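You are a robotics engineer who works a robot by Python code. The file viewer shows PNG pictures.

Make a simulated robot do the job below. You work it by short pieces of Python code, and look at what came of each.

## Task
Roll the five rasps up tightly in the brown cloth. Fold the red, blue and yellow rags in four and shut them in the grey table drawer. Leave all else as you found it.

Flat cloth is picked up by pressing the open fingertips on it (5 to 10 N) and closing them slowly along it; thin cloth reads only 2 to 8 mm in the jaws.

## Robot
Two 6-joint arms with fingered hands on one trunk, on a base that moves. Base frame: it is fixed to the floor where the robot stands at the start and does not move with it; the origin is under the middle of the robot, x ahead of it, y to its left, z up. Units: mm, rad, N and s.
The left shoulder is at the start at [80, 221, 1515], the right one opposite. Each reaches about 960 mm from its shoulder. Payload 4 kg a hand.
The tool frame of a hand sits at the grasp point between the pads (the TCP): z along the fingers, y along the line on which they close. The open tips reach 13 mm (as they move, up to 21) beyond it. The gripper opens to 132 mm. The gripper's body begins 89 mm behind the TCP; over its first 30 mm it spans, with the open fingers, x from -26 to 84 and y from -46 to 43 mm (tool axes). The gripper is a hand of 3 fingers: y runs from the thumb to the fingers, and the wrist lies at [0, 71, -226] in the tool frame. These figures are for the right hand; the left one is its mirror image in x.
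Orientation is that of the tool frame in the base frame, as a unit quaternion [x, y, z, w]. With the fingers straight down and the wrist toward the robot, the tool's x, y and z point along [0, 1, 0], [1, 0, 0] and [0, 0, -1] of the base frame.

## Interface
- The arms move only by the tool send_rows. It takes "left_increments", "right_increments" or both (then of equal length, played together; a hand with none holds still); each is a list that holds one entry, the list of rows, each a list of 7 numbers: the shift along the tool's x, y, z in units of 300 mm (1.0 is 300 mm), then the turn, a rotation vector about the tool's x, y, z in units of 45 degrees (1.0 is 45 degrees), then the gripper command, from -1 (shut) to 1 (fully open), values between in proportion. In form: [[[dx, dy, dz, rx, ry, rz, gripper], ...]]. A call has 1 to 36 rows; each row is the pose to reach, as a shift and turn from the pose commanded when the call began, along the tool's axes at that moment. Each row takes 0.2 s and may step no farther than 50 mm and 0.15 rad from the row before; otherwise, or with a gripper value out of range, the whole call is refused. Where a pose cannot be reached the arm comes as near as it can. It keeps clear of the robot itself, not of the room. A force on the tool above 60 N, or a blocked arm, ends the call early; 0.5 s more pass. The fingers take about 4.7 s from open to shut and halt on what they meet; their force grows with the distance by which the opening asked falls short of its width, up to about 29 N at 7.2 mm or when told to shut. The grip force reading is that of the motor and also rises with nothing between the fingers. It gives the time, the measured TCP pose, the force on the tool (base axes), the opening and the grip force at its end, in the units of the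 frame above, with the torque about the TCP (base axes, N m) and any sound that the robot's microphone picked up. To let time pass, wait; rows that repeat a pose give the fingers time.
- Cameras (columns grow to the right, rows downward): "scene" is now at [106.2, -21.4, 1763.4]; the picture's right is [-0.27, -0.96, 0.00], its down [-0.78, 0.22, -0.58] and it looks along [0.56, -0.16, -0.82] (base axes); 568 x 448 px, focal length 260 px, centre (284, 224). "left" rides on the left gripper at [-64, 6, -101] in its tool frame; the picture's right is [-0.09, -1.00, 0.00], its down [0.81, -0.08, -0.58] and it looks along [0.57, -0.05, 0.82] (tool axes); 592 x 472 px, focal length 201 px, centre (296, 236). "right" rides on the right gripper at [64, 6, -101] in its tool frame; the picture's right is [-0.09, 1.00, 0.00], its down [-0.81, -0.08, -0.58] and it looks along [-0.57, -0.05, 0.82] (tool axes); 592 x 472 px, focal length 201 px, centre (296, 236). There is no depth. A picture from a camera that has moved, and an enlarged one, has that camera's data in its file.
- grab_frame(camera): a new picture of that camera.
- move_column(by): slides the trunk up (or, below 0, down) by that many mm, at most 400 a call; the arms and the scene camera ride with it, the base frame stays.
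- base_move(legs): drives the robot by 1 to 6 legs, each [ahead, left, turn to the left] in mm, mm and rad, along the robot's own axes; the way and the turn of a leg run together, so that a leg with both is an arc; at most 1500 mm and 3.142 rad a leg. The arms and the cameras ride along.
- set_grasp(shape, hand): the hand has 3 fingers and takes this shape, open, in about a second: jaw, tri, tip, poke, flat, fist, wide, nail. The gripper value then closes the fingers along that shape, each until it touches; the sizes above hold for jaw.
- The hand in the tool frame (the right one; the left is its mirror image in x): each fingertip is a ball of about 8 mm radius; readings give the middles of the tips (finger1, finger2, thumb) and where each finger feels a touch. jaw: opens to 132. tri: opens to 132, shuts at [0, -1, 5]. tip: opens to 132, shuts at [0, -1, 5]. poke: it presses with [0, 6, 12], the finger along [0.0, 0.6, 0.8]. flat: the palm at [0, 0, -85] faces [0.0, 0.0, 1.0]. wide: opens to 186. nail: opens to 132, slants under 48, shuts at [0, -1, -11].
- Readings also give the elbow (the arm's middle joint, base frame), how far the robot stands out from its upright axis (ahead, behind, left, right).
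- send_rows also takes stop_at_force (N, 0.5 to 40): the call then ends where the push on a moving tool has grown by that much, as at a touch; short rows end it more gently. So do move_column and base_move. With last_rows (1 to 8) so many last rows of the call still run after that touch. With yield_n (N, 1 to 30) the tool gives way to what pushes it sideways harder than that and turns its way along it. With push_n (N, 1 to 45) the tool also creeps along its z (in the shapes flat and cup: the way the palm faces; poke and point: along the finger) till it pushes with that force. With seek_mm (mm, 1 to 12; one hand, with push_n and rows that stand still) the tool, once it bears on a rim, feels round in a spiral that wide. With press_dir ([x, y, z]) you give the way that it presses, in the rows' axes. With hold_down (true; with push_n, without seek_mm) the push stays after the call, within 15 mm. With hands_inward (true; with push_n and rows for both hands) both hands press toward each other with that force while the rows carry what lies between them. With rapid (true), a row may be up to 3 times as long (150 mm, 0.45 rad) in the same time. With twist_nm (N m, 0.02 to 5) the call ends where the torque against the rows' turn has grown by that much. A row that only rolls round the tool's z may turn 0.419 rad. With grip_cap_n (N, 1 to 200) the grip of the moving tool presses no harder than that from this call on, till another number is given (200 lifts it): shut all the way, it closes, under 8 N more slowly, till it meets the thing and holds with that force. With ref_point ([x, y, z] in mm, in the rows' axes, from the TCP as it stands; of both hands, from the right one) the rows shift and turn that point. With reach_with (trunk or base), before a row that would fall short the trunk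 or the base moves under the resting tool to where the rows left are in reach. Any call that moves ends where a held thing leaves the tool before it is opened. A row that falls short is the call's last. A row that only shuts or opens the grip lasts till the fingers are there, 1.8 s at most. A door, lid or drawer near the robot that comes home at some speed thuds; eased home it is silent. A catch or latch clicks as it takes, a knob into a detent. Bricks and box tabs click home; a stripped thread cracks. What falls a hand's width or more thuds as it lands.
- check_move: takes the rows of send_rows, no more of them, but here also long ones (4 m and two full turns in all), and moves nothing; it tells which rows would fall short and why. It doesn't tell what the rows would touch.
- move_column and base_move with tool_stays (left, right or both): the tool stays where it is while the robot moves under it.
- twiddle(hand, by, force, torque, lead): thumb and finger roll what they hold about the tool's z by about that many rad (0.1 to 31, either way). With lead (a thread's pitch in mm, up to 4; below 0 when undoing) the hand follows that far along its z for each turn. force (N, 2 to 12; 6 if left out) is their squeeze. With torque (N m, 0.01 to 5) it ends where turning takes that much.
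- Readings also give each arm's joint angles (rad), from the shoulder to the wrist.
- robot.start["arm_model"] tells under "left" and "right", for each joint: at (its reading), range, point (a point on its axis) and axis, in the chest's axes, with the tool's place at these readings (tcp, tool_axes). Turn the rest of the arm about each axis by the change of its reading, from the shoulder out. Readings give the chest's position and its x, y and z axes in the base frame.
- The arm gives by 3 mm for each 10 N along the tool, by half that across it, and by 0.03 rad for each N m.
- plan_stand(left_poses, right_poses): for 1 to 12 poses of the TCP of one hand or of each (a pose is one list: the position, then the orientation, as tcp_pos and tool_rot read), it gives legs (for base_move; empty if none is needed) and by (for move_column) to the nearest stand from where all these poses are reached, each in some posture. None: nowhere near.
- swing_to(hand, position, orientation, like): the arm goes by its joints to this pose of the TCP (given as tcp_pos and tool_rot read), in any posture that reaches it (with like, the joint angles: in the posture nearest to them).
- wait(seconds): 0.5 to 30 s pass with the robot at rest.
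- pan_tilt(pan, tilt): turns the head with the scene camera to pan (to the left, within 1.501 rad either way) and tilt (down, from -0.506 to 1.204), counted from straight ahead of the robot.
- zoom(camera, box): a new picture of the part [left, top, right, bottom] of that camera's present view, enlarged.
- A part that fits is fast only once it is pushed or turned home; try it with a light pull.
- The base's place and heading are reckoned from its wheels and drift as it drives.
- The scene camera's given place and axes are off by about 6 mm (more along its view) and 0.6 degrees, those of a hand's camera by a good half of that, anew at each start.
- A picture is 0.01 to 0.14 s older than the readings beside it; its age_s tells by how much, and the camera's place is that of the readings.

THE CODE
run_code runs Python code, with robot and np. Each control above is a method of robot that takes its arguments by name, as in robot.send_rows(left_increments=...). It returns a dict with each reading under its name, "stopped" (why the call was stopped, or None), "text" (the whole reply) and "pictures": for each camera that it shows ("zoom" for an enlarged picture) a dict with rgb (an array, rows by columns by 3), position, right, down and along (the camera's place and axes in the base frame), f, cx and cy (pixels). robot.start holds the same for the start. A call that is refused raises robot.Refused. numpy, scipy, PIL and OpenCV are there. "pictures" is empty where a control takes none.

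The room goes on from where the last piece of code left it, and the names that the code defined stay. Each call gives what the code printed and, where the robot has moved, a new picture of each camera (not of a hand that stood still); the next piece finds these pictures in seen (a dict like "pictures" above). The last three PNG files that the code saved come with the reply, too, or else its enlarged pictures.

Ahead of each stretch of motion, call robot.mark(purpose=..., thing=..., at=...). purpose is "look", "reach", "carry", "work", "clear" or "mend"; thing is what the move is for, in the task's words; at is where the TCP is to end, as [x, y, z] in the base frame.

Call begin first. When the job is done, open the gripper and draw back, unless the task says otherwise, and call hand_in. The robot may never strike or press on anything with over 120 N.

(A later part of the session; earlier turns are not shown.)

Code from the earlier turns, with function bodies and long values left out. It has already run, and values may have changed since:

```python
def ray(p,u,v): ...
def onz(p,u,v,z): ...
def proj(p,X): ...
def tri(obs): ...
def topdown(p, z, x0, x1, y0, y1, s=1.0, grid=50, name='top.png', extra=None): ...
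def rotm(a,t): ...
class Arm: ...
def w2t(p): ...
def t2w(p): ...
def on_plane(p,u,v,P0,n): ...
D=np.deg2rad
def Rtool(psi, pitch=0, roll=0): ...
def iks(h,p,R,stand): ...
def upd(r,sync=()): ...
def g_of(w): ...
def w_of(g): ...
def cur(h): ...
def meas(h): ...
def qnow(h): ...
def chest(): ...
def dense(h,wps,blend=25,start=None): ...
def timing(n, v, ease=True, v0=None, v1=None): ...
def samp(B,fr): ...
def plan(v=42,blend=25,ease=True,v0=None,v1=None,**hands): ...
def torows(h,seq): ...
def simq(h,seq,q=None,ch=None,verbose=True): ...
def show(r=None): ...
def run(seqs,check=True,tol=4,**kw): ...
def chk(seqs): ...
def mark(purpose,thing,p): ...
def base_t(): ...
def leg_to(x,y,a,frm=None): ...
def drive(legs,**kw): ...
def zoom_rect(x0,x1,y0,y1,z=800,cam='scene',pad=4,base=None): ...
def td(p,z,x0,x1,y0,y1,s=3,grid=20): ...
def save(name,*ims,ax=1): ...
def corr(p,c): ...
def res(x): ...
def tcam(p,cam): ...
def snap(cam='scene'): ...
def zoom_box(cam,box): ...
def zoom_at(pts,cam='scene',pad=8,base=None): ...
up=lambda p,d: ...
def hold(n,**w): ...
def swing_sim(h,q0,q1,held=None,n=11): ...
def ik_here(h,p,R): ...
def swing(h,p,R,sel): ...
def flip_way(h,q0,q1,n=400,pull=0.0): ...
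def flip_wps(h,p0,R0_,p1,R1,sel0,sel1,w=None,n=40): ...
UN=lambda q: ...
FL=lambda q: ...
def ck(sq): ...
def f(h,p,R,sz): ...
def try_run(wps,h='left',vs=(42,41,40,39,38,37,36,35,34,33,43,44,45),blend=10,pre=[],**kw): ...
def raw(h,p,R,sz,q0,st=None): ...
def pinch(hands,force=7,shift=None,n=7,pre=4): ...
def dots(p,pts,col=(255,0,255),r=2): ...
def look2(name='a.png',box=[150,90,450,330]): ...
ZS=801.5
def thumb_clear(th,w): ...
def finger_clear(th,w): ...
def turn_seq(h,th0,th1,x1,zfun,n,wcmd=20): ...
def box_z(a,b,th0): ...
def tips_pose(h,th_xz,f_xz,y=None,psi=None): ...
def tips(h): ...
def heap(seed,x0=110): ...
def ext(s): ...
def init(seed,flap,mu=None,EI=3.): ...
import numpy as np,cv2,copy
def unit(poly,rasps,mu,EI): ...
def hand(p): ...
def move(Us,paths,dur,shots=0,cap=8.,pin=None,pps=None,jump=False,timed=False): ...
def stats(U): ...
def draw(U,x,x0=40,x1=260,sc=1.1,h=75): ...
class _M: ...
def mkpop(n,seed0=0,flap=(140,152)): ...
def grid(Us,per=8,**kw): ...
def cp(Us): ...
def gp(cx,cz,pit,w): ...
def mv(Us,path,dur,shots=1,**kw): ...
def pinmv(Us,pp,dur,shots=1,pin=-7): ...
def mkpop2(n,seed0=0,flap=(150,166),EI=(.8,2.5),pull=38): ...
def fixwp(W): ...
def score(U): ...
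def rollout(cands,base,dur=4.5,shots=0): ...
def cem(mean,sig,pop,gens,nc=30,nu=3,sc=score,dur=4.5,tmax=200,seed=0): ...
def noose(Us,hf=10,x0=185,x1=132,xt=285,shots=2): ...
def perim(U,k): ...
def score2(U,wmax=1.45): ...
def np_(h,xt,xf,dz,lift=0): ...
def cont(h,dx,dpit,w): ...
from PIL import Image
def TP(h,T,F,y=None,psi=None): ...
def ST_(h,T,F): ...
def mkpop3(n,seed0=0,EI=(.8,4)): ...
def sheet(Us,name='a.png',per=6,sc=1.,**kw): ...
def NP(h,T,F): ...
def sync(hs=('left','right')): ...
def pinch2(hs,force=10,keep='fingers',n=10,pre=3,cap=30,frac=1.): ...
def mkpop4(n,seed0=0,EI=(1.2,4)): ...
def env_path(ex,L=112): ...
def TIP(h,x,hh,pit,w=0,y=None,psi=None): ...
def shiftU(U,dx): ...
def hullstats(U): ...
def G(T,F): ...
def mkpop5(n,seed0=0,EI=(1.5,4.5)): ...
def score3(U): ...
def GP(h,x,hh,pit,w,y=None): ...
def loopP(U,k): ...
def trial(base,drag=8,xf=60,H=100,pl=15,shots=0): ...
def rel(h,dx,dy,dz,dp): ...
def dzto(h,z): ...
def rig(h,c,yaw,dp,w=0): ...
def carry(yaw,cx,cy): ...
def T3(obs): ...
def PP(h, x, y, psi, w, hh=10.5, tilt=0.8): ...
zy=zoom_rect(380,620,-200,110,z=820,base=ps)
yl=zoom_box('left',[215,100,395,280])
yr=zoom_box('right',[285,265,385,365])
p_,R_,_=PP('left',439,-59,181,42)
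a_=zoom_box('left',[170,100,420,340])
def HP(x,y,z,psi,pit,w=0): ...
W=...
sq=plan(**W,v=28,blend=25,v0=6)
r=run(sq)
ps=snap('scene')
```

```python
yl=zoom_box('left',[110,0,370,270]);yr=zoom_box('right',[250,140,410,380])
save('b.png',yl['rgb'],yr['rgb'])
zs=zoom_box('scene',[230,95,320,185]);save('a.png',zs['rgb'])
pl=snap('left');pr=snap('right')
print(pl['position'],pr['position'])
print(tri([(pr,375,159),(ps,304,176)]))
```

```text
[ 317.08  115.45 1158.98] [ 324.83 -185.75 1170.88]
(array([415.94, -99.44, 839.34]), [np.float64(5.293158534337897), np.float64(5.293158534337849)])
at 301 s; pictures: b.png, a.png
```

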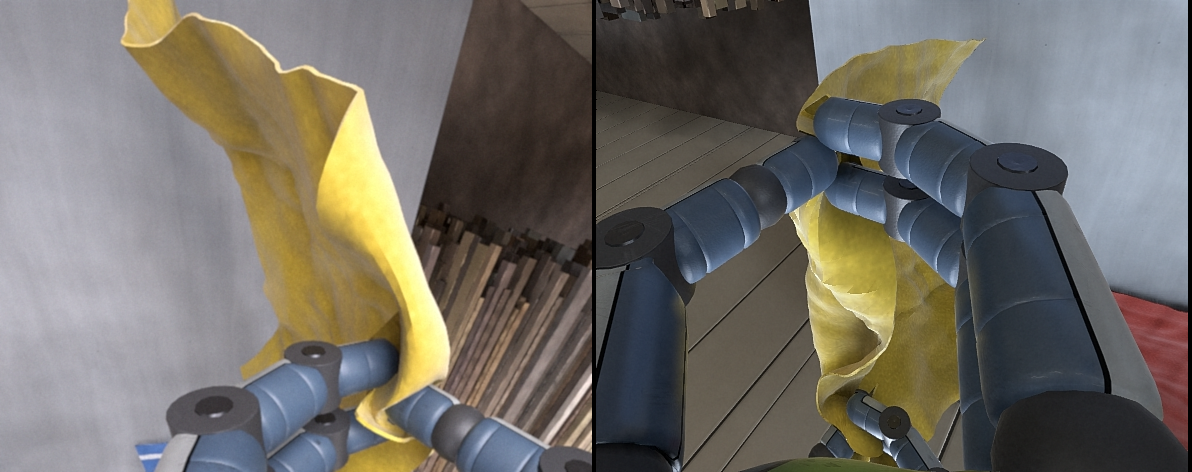

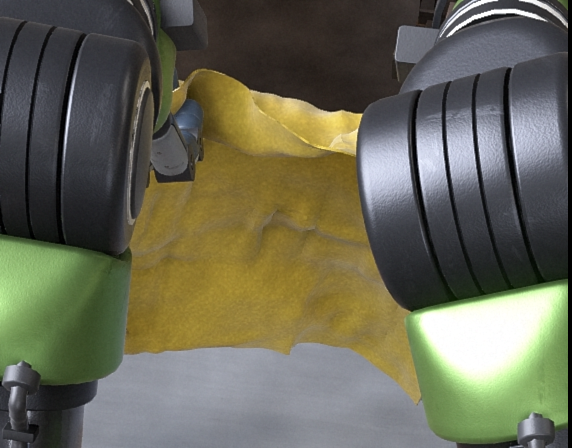

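```python
def both(x,z,pit,yl,yr,pl=190,pr=180): return {'left':HP(x,yl,z,pl,pit),'right':HP(x,yr,z,pr,pit)}
K=[both(385,1062,-34,52,-122),both(330,1015,-30,54,-123),both(240,920,-20,56,-124),both(172,826,-12,57,-125)]
W={h:[k[h] for k in K] for h in('left','right')}
sq=plan(**W,v=26,blend=20,v0=8,v1=8)
for h in sq: simq(h,sq[h])
print(ck(sq))
mark('work','lay the yellow rag out flat',W['right'][-1][0]-np.array([90,0,0]))
r=run(sq);show(r)
ps=snap('scene');zs=zoom_rect(130,470,-190,170,base=ps)
save('a.png',td(zs,ZS+2,130,470,-200,180,s=2.6))
pl=snap('left');pr=snap('right')
save('b.png',td(pl,ZS+2,130,470,-200,180,s=2),td(pr,ZS+2,130,470,-200,180,s=2))
```

```text
left: rows 17 err 0.1 margins [1.68 0.76 0.21 2.56 0.78 0.12] maxdq 0.06 elbowz 946 qend [-0.19 -0.39  2.28 -0.3  -1.03 -2.73]
  right: rows 17 err 0.0 margins [1.07 1.02 0.42 2.23 0.71 0.24] maxdq 0.05 elbowz 947 qend [-0.79 -0.14  2.07 -0.63 -1.27 -2.36]
every row is in reach
  left: rows 17 err 0.1 margins [1.68 0.76 0.21 2.56 0.78 0.12] maxdq 0.06 elbowz 946 qend [-0.19 -0.39  2.28 -0.3  -1.03 -2.73]
  right: rows 17 err 0.0 margins [1.07 1.02 0.42 2.23 0.71 0.24] maxdq 0.05 elbowz 947 qend [-0.79 -0.14  2.07 -0.63 -1.27 -2.36]
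left: p [170.8  58.2 822.7] z [ 0.21 -0.   -0.98] psi -169.9 w 8.1 gf 28.8 F [-0.2  0.2  0.8] dcmd [-1.2  1.2 -3.3]
right: p [ 172.7 -123.9  824.6] z [ 0.21 -0.01 -0.98] psi 179.8 w 10.4 gf 29.2 F [0.7 0.5 0.8] dcmd [ 0.7  1.1 -1.4]
t 305.3 stopped None
   | left joints allow a turn about the tool's z of: [0.175, -1.571]
   | right joints allow a turn about the tool's z of: [1.047, -0.524]
   | stops so far: 1
at 305 s; pictures: scene, right, left, a.png, b.png
```

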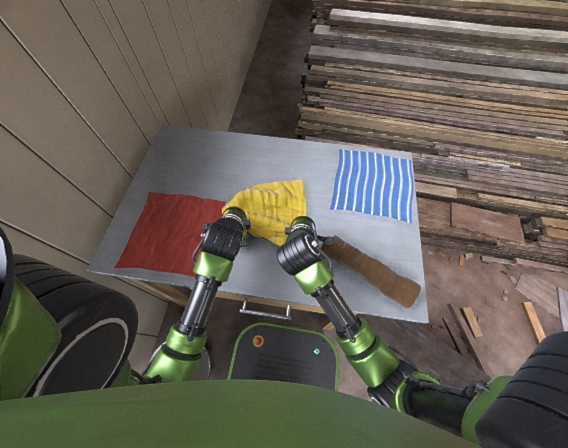

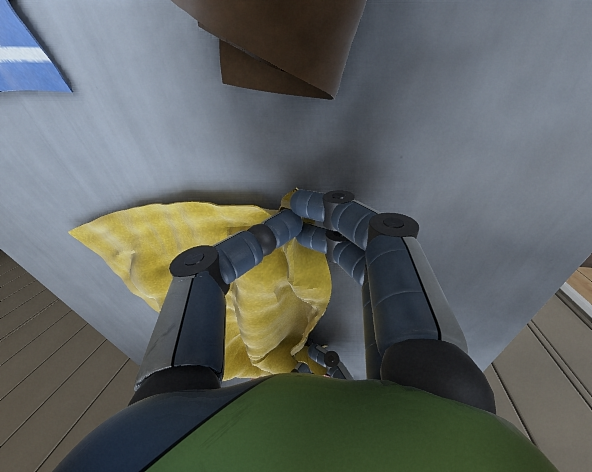

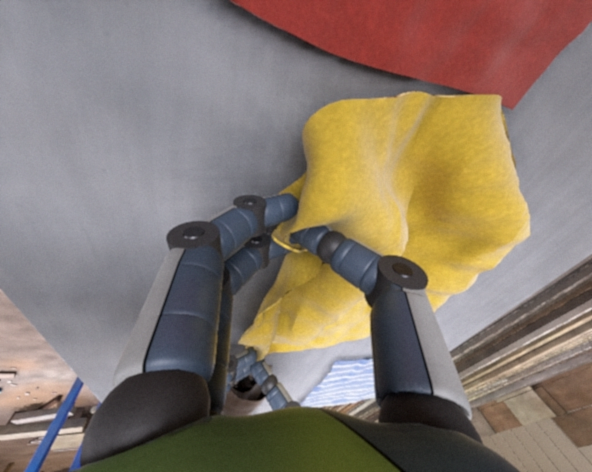

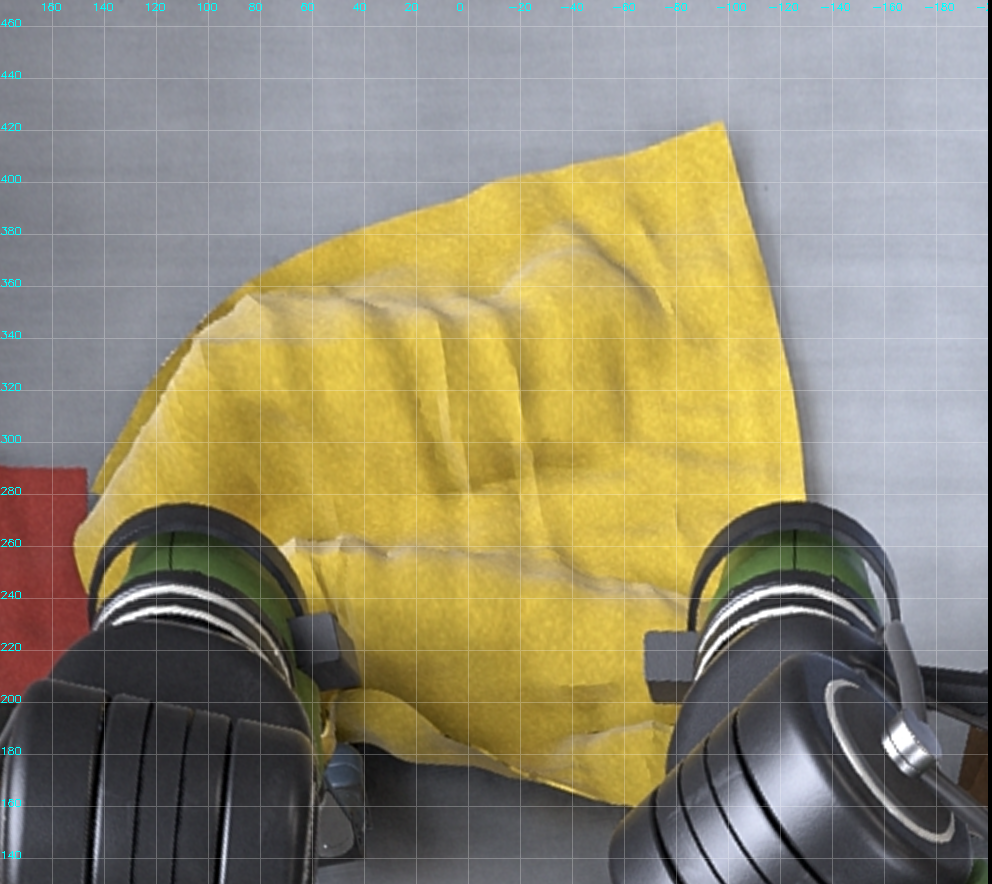

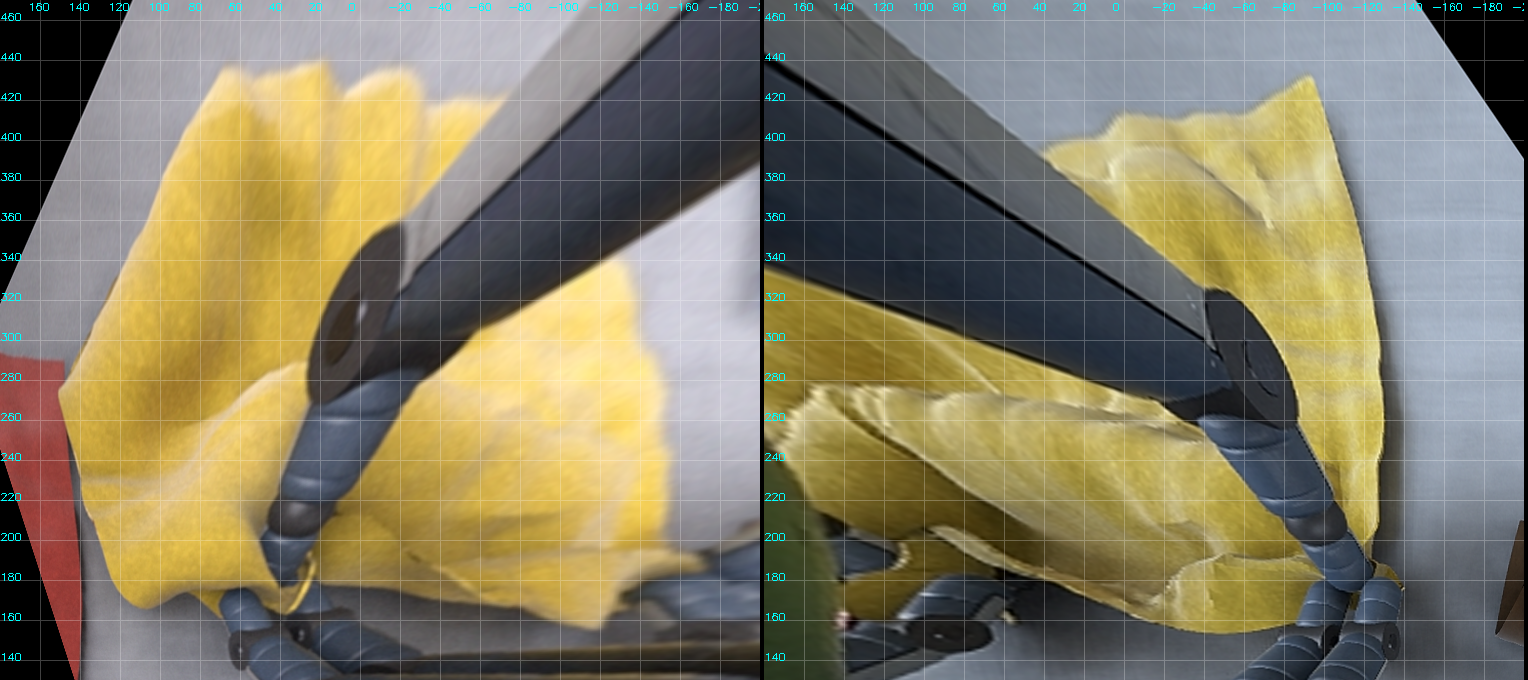

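```python
x0,y0,a0=base_t()
r=drive([leg_to(-385,-139,0.0)])
ps=snap('scene');zs=zoom_rect(0,370,-190,170,base=ps)
save('a.png',td(zs,ZS+2,0,370,-200,180,s=2.6))
pl=snap('left');pr=snap('right')
save('b.png',np.array(Image.fromarray(pl['rgb']).resize((888,708),Image.LANCZOS)),np.array(Image.fromarray(pr['rgb']).resize((888,708),Image.LANCZOS)))
```

```text
left: p [ 39.9  52.4 822.3] z [ 0.21 -0.   -0.98] psi -170.2 w 8.1 gf 29.0 F [-0.6  0.2  0.6] dcmd [0. 0. 0.]
right: p [  40.  -129.6  824.3] z [ 0.21 -0.01 -0.98] psi 179.5 w 10.4 gf 29.1 F [0.1 1.2 0.4] dcmd [0. 0. 0.]
t 307.4 stopped None
   | stops so far: 1
base [-381.63 -139.04   -0.  ]
at 307 s; pictures: scene, right, left, a.png, b.png
```

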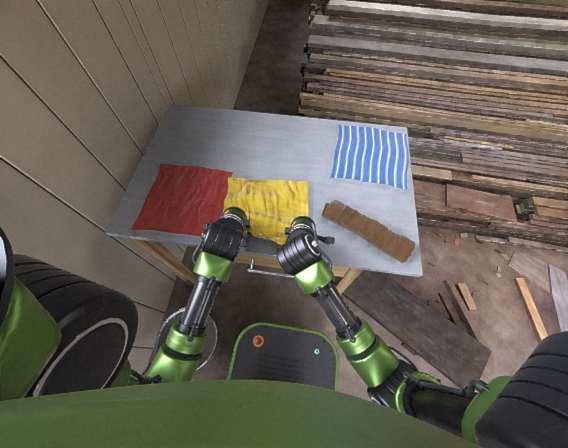

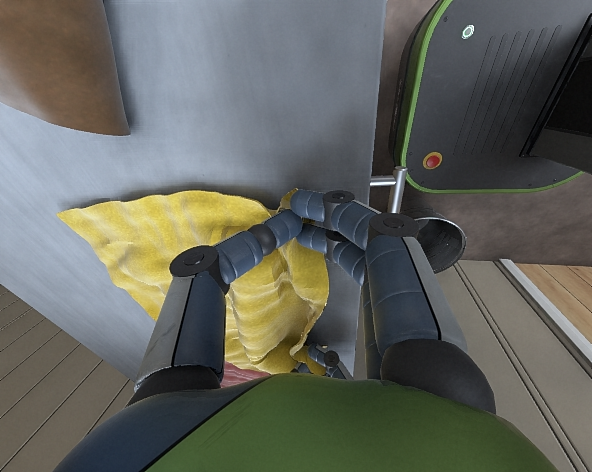

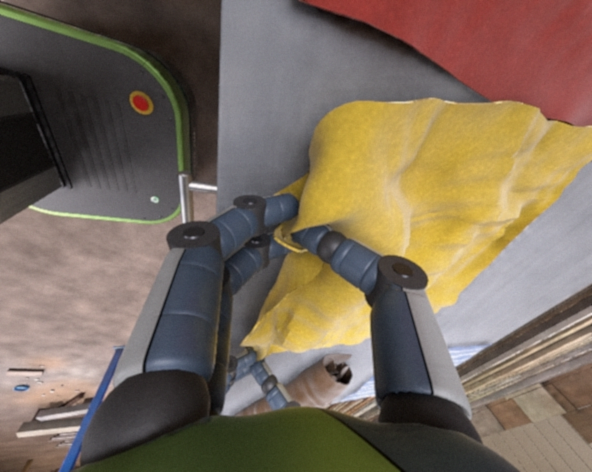

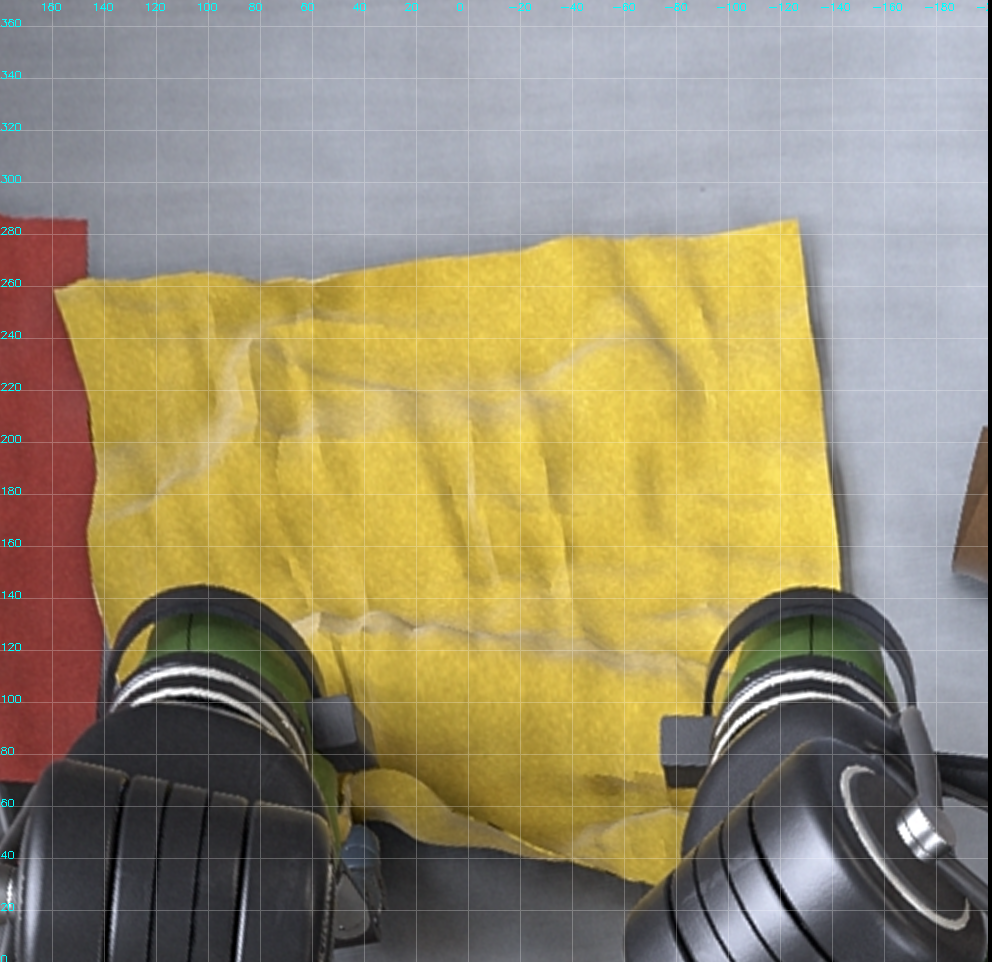

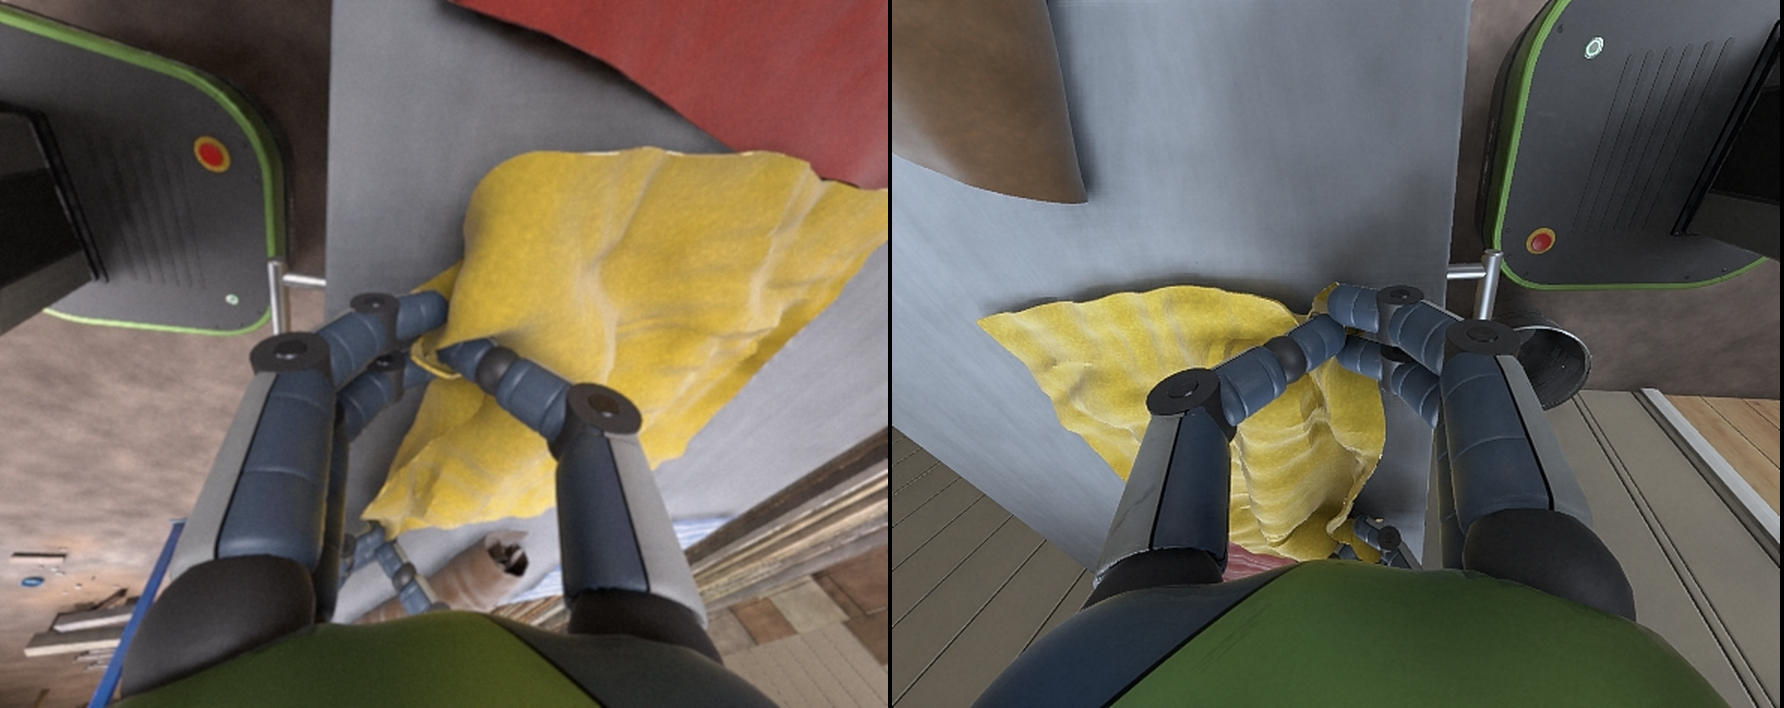

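```python
yl=zoom_box('left',[230,80,430,280]);yr=zoom_box('right',[250,290,380,390])
save('b.png',yl['rgb'],yr['rgb'])
save('a.png',td(pl,ZS+10,-30,200,-20,180,s=3.5))
z1=zoom_box('left',[305,330,375,400]);save('c.png',z1['rgb'])
```

```text
at 307 s; pictures: b.png, a.png, c.png
```

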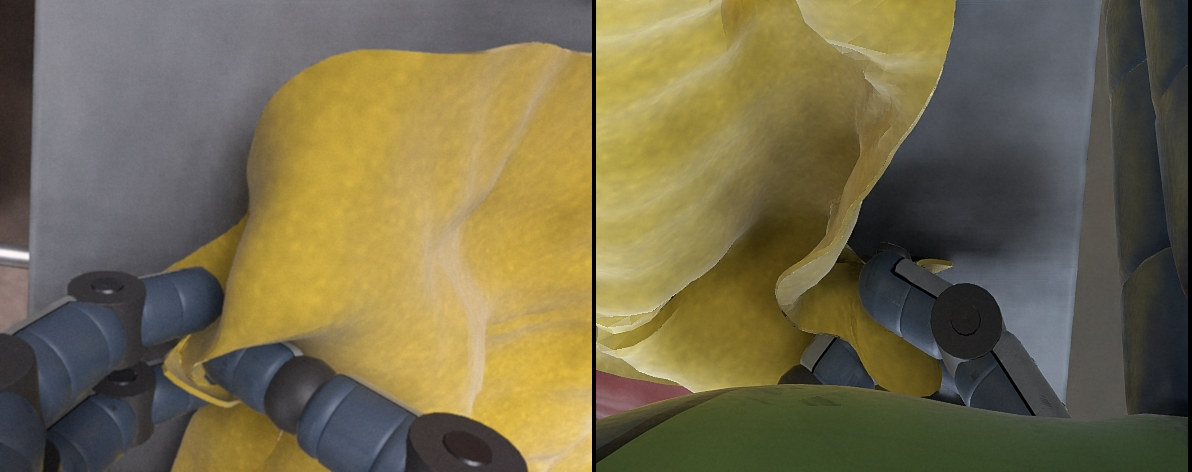

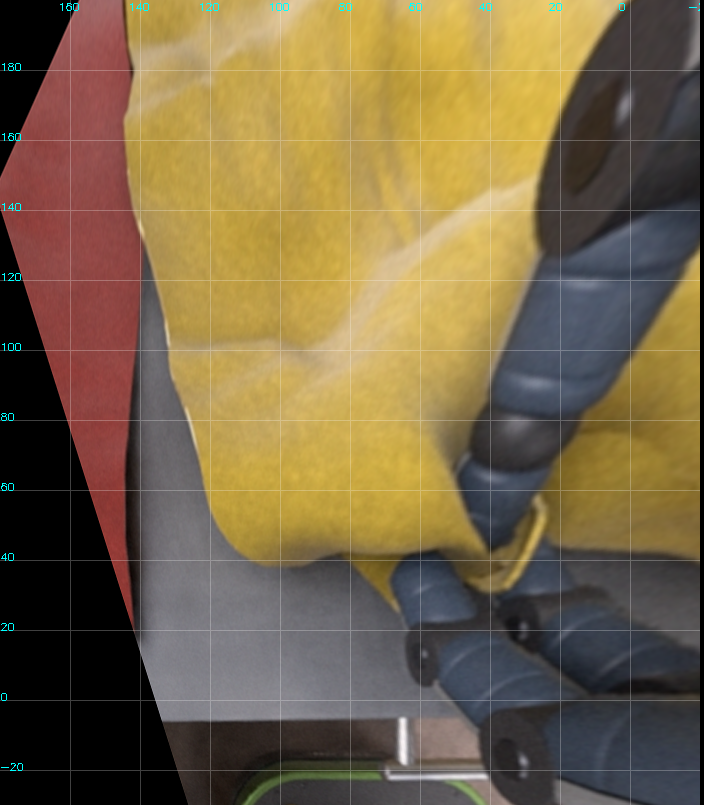

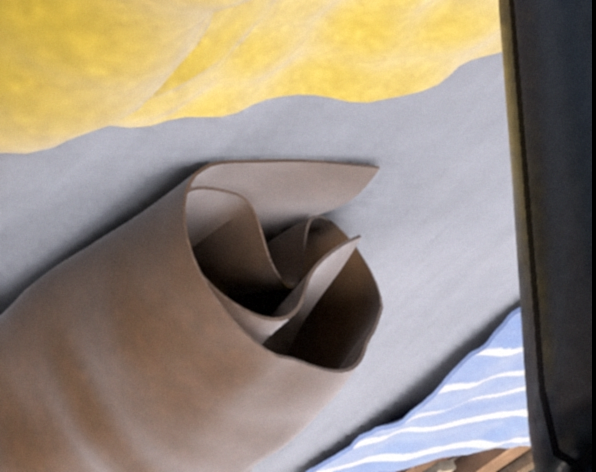

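```python
sync()
pL,RL,_=cur('left');pR,RR,_=cur('right')
a={'left':(pL+[-8,6,28],RL,0),'right':(pR+[0,-2,4],RR,0)}
b={'left':(pL+[-12,10,40],RL,34),'right':(pR+[-4,-2,22],RR,34)}
c={'left':HP(140,92,915,194,0,60),'right':HP(140,-72,915,184,0,60)}
sq={}
for h in a:
    m=(b[h][0]+[10,0,45],b[h][1],48)
    B3=dense(h,[m,c[h]],20,start=b[h])
    sq[h]=samp(dense(h,[a[h]],0),[.3,.7,1])+samp(dense(h,[b[h]],0,start=a[h]),np.arange(1,6)/5)+samp(B3,np.cumsum([1,2,3,3,3,2.5,1.5,.8])/16.8)
for h in sq: simq(h,sq[h])
print(ck(sq))
mark('reach','yellow rag, middle line',c['right'][0])
r=run(sq);show(r)
ps=snap('scene');zs=zoom_rect(-30,330,-190,190,base=ps)
pl=snap('left');pr=snap('right')
save('b.png',td(pl,ZS+3,-40,320,-190,200,s=2.2),td(pr,ZS+3,-40,320,-190,200,s=2.2))
save('a.png',td(zs,ZS+3,-40,320,-190,200,s=2.2))
```

```text
left: rows 16 err 0.0 margins [1.69 0.75 0.12 2.58 0.44 0.07] maxdq 0.11 elbowz 947 qend [-0.02  0.12  2.13 -0.17 -1.57 -2.93]
  right: rows 16 err 0.0 margins [1.07 1.02 0.4  2.22 0.46 0.33] maxdq 0.10 elbowz 947 qend [-0.65  0.34  1.82 -0.36 -1.55 -2.67]
every row is in reach
  left: rows 16 err 0.0 margins [1.69 0.75 0.12 2.58 0.44 0.07] maxdq 0.11 elbowz 947 qend [-0.02  0.12  2.13 -0.17 -1.57 -2.93]
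  right: rows 16 err 0.0 margins [1.07 1.02 0.4  2.22 0.46 0.33] maxdq 0.10 elbowz 947 qend [-0.65  0.34  1.82 -0.36 -1.55 -2.67]
left: p [139.9  92.4 915.1] z [-0. -0. -1.] psi -166.0 w 59.0 gf 0.1 F [ 0.3 -0.4  0.2] dcmd [-0.1  0.4  0.1]
right: p [139.8 -71.7 915.1] z [-0. -0. -1.] psi -176.1 w 59.0 gf 0.0 F [0.7 0.2 0.6] dcmd [-0.2  0.3  0.1]
t 311.1 stopped None
   | left joints allow a turn about the tool's z of: [0.0, -1.047]
   | right joints allow a turn about the tool's z of: [0.873, -0.349]
   | stops so far: 1
at 311 s; pictures: scene, right, left, b.png, a.png
```

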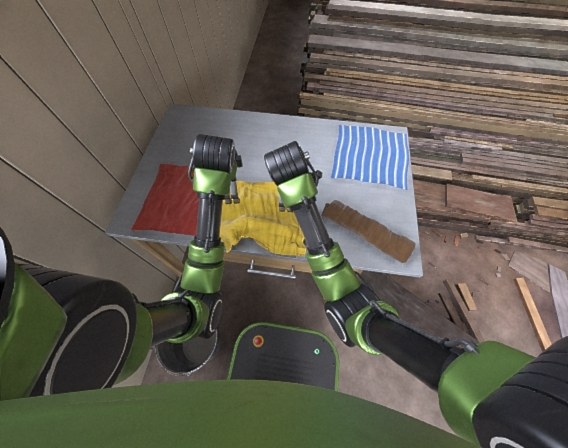

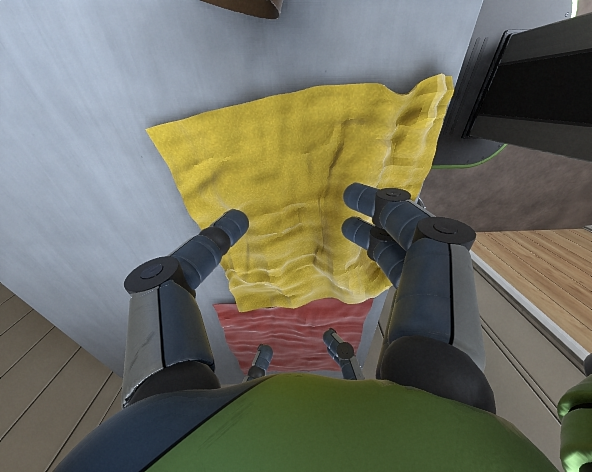

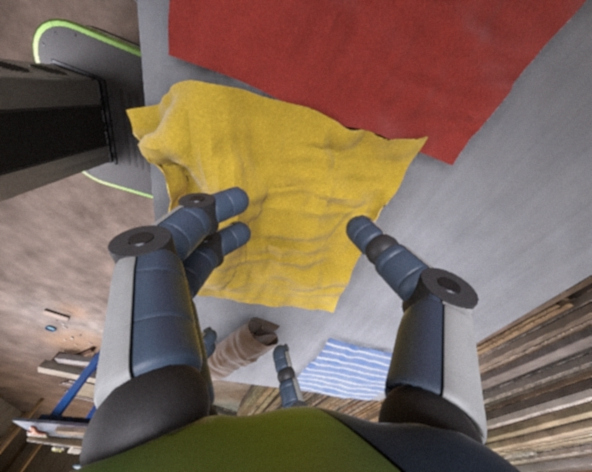

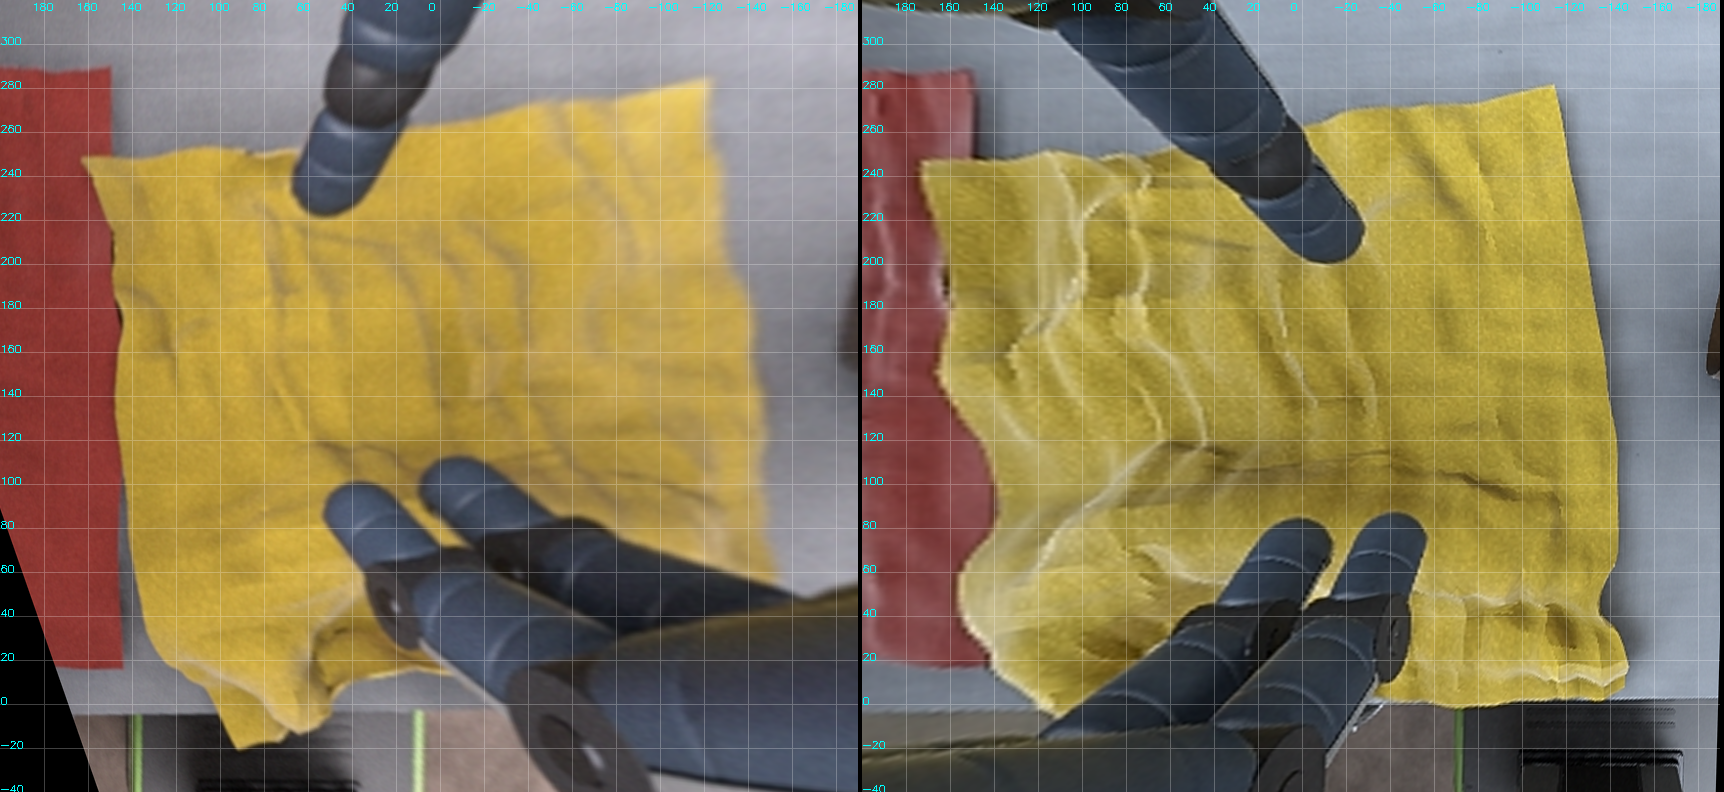

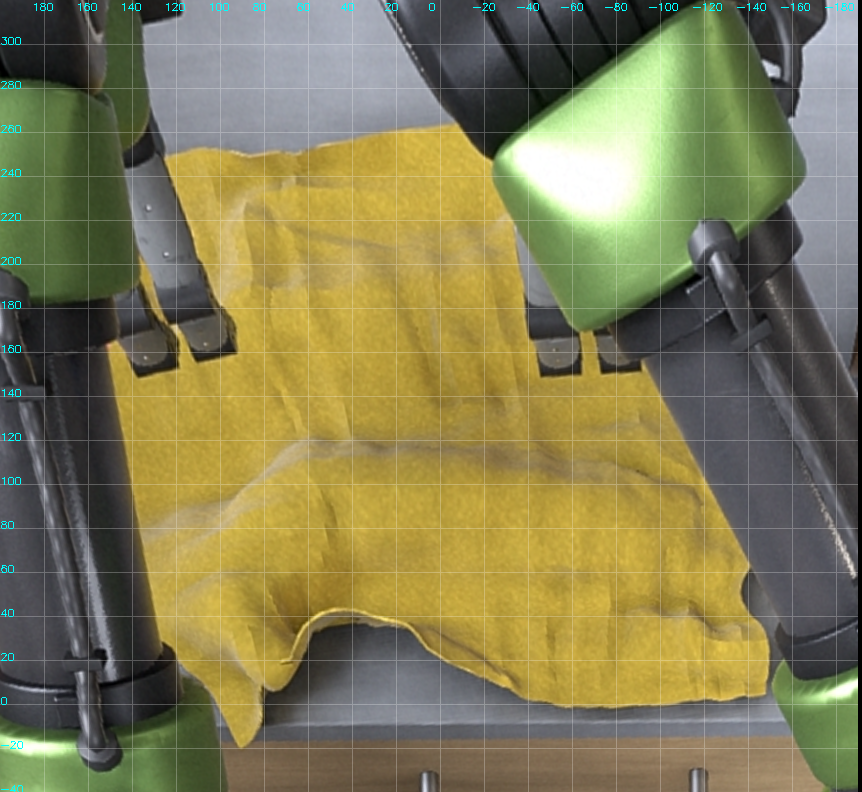

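```python
yl=zoom_box('left',[110,65,250,215]);zs2=zoom_rect(-30,110,-20,150,base=ps)
save('b.png',yl['rgb'],zs2['rgb'])
```

```text
at 311 s; pictures: b.png
```

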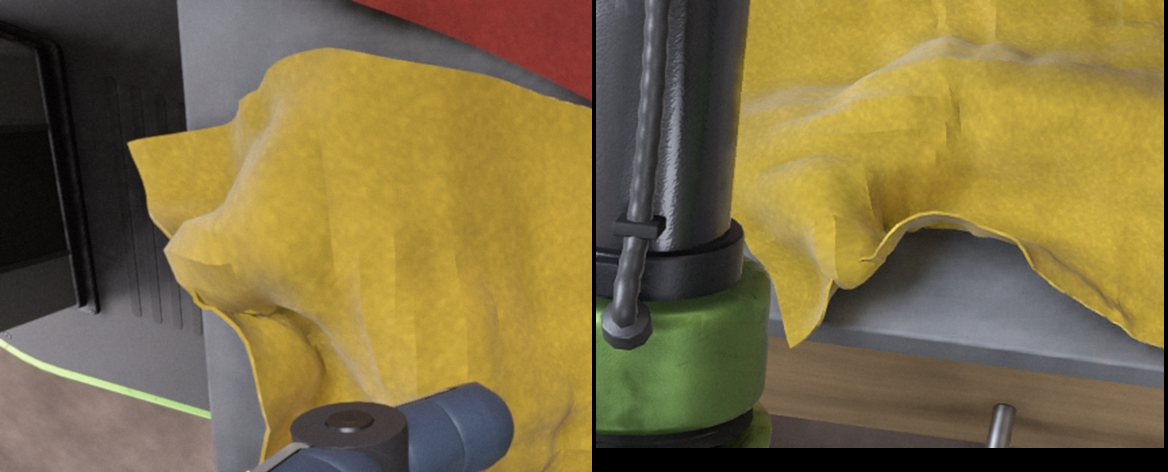

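```python
sync()
def FP(h,x,y,hh,psi,pit,w):
    # pose with the finger pair's middle at (x,y,hh); pit<0 lifts the thumb
    R=Rtool(psi)@rotm([1,0,0],-D(pit));p=np.array([x,y,ZS+hh])-R@np.array([0,w/2+8,5]);return p,R,w
pr_=PP('right',135,-77,187,59,hh=6.5)
f0=FP('left',50,52,8.5,196,-14,59);f1=FP('left',4,112,8.5,196,-14,59)
print(f0[0],f0[0]+f0[1]@[0,-38,4]-[0,0,ZS])
sq=plan(left=[(up(f0[0],45),f0[1],59),f0],right=[(up(pr_[0],40),pr_[1],59),pr_],v=26,blend=14,v1=4)
print(ck(sq))
mark('work','smooth the yellow rag',f1[0])
r=run(sq);show(r);print(tips('left')-[0,0,ZS],tips('right')-[0,0,ZS])
sq={'left':[cur('left')]+samp(dense('left',[f1],0),np.arange(1,9)/8)}
r=run(sq,push_n=4);sync(('left',));show(r);print(tips('left')-[0,0,ZS])
save('b.png',zoom_box('left',[100,40,450,380])['rgb'],zoom_box('right',[220,200,480,400])['rgb'])
```

```text
[ 83.81  61.7  823.92] [120.19  72.13  27.74]
every row is in reach
  left: rows 8 err 0.0 margins [1.66 0.88 0.3  2.41 0.48 0.09] maxdq 0.12 elbowz 946 qend [-0.21 -0.27  2.17 -0.45 -1.06 -2.61]
  right: rows 8 err 0.0 margins [1.22 1.38 0.75 2.51 0.48 0.33] maxdq 0.05 elbowz 967 qend [-0.64  0.23  1.66 -0.33 -1.29 -2.63]
left: p [ 83.6  61.4 824.3] z [ 0.24  0.07 -0.97] psi -164.2 w 59.0 gf 0.0 F [-0.3  1.1  2.7] dcmd [-0.2 -0.3  0.4]
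right: p [135.  -77.  814.8] z [-0.01 -0.   -1.  ] psi -173.1 w 59.2 gf 0.1 F [-0.1 -1.2  5.3] dcmd [0.4 0.  2.2]
t 313.2 stopped None
   | left joints allow a turn about the tool's z of: [0.175, -1.047]
   | right joints allow a turn about the tool's z of: [1.396, -0.175]
   | stops so far: 1
[[ 45.8  63.9   8. ]
 [ 53.4  40.6   8.9]
 [120.7  71.7  29.5]] [[ 98.9 -93.6   9.5]
 [ 95.7 -69.4   8.3]
 [173.5 -72.2   9.7]]
  left: rows 9 err 0.0 margins [1.66 0.74 0.29 2.42 0.95 0.17] maxdq 0.04 elbowz 952 qend [ 0.02 -0.42  2.27 -0.26 -0.95 -2.83]
left: p [ 39.4 120.7 823.5] z [ 0.23  0.06 -0.97] psi -163.7 w 58.0 gf 0.1 F [ 4.2 -3.5  8.6] dcmd [ 0.4 -0.6  2.4]
right: p [134.4 -76.2 814.5] z [-0.01  0.   -1.  ] psi -172.9 w 58.9 gf 0.1 F [-0.8  2.2  5.7] dcmd [-0.2  0.9  1.9]
t 315.7 stopped None
   | left joints allow a turn about the tool's z of: [0.0, -1.571]
   | stops so far: 1
[[  3.2 122.6   9.2]
 [  9.3  99.5   8.4]
 [ 76.5 131.4  28.4]]
at 316 s; pictures: scene, right, left, b.png
```

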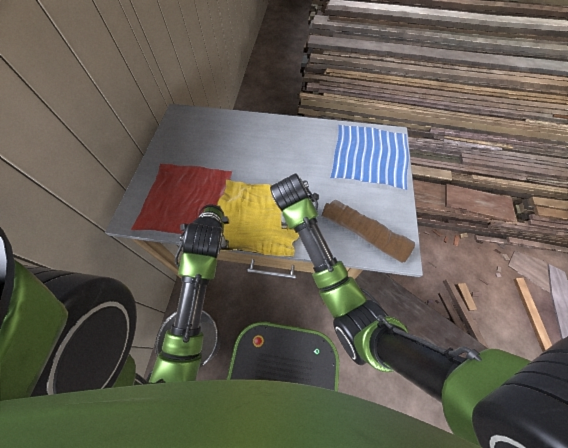

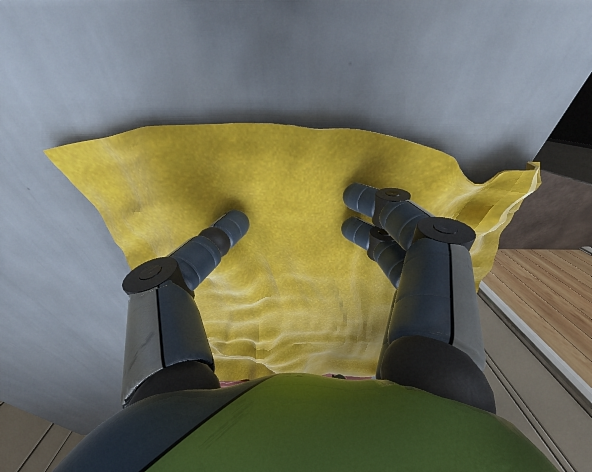

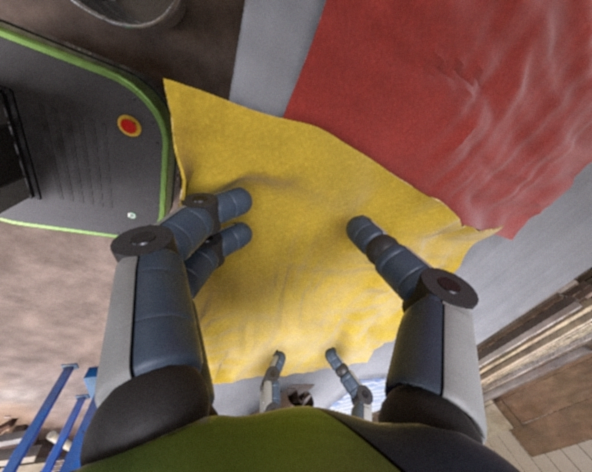

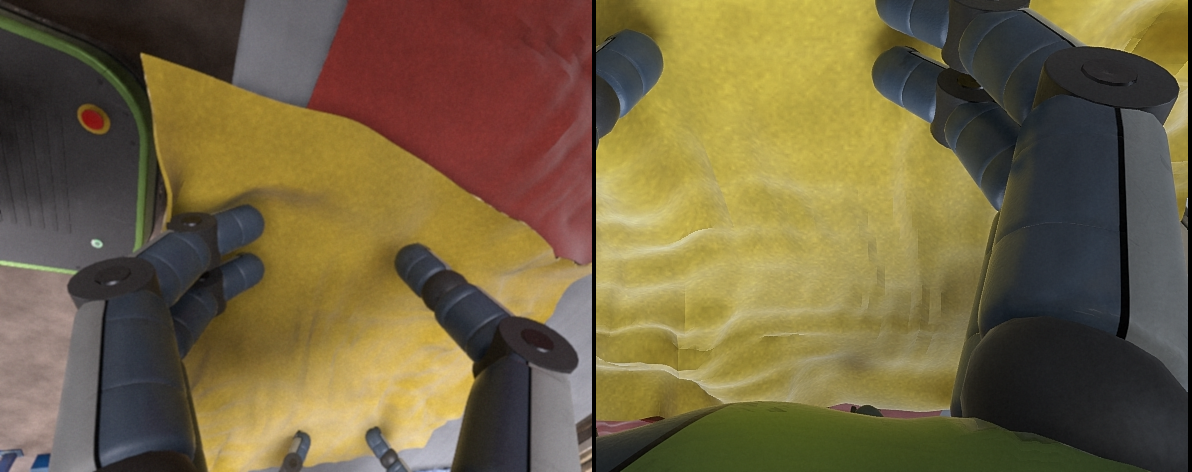

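```python
ps=snap('scene');zs=zoom_rect(-70,330,-170,210,base=ps);pl=snap('left');pr=snap('right')
save('a.png',td(zs,ZS+2,-70,310,-170,220,s=2.3))
save('b.png',td(pl,ZS+2,-70,310,-170,220,s=2.3),td(pr,ZS+2,-70,310,-170,220,s=2.3))
```

```text
at 316 s; pictures: a.png, b.png
```

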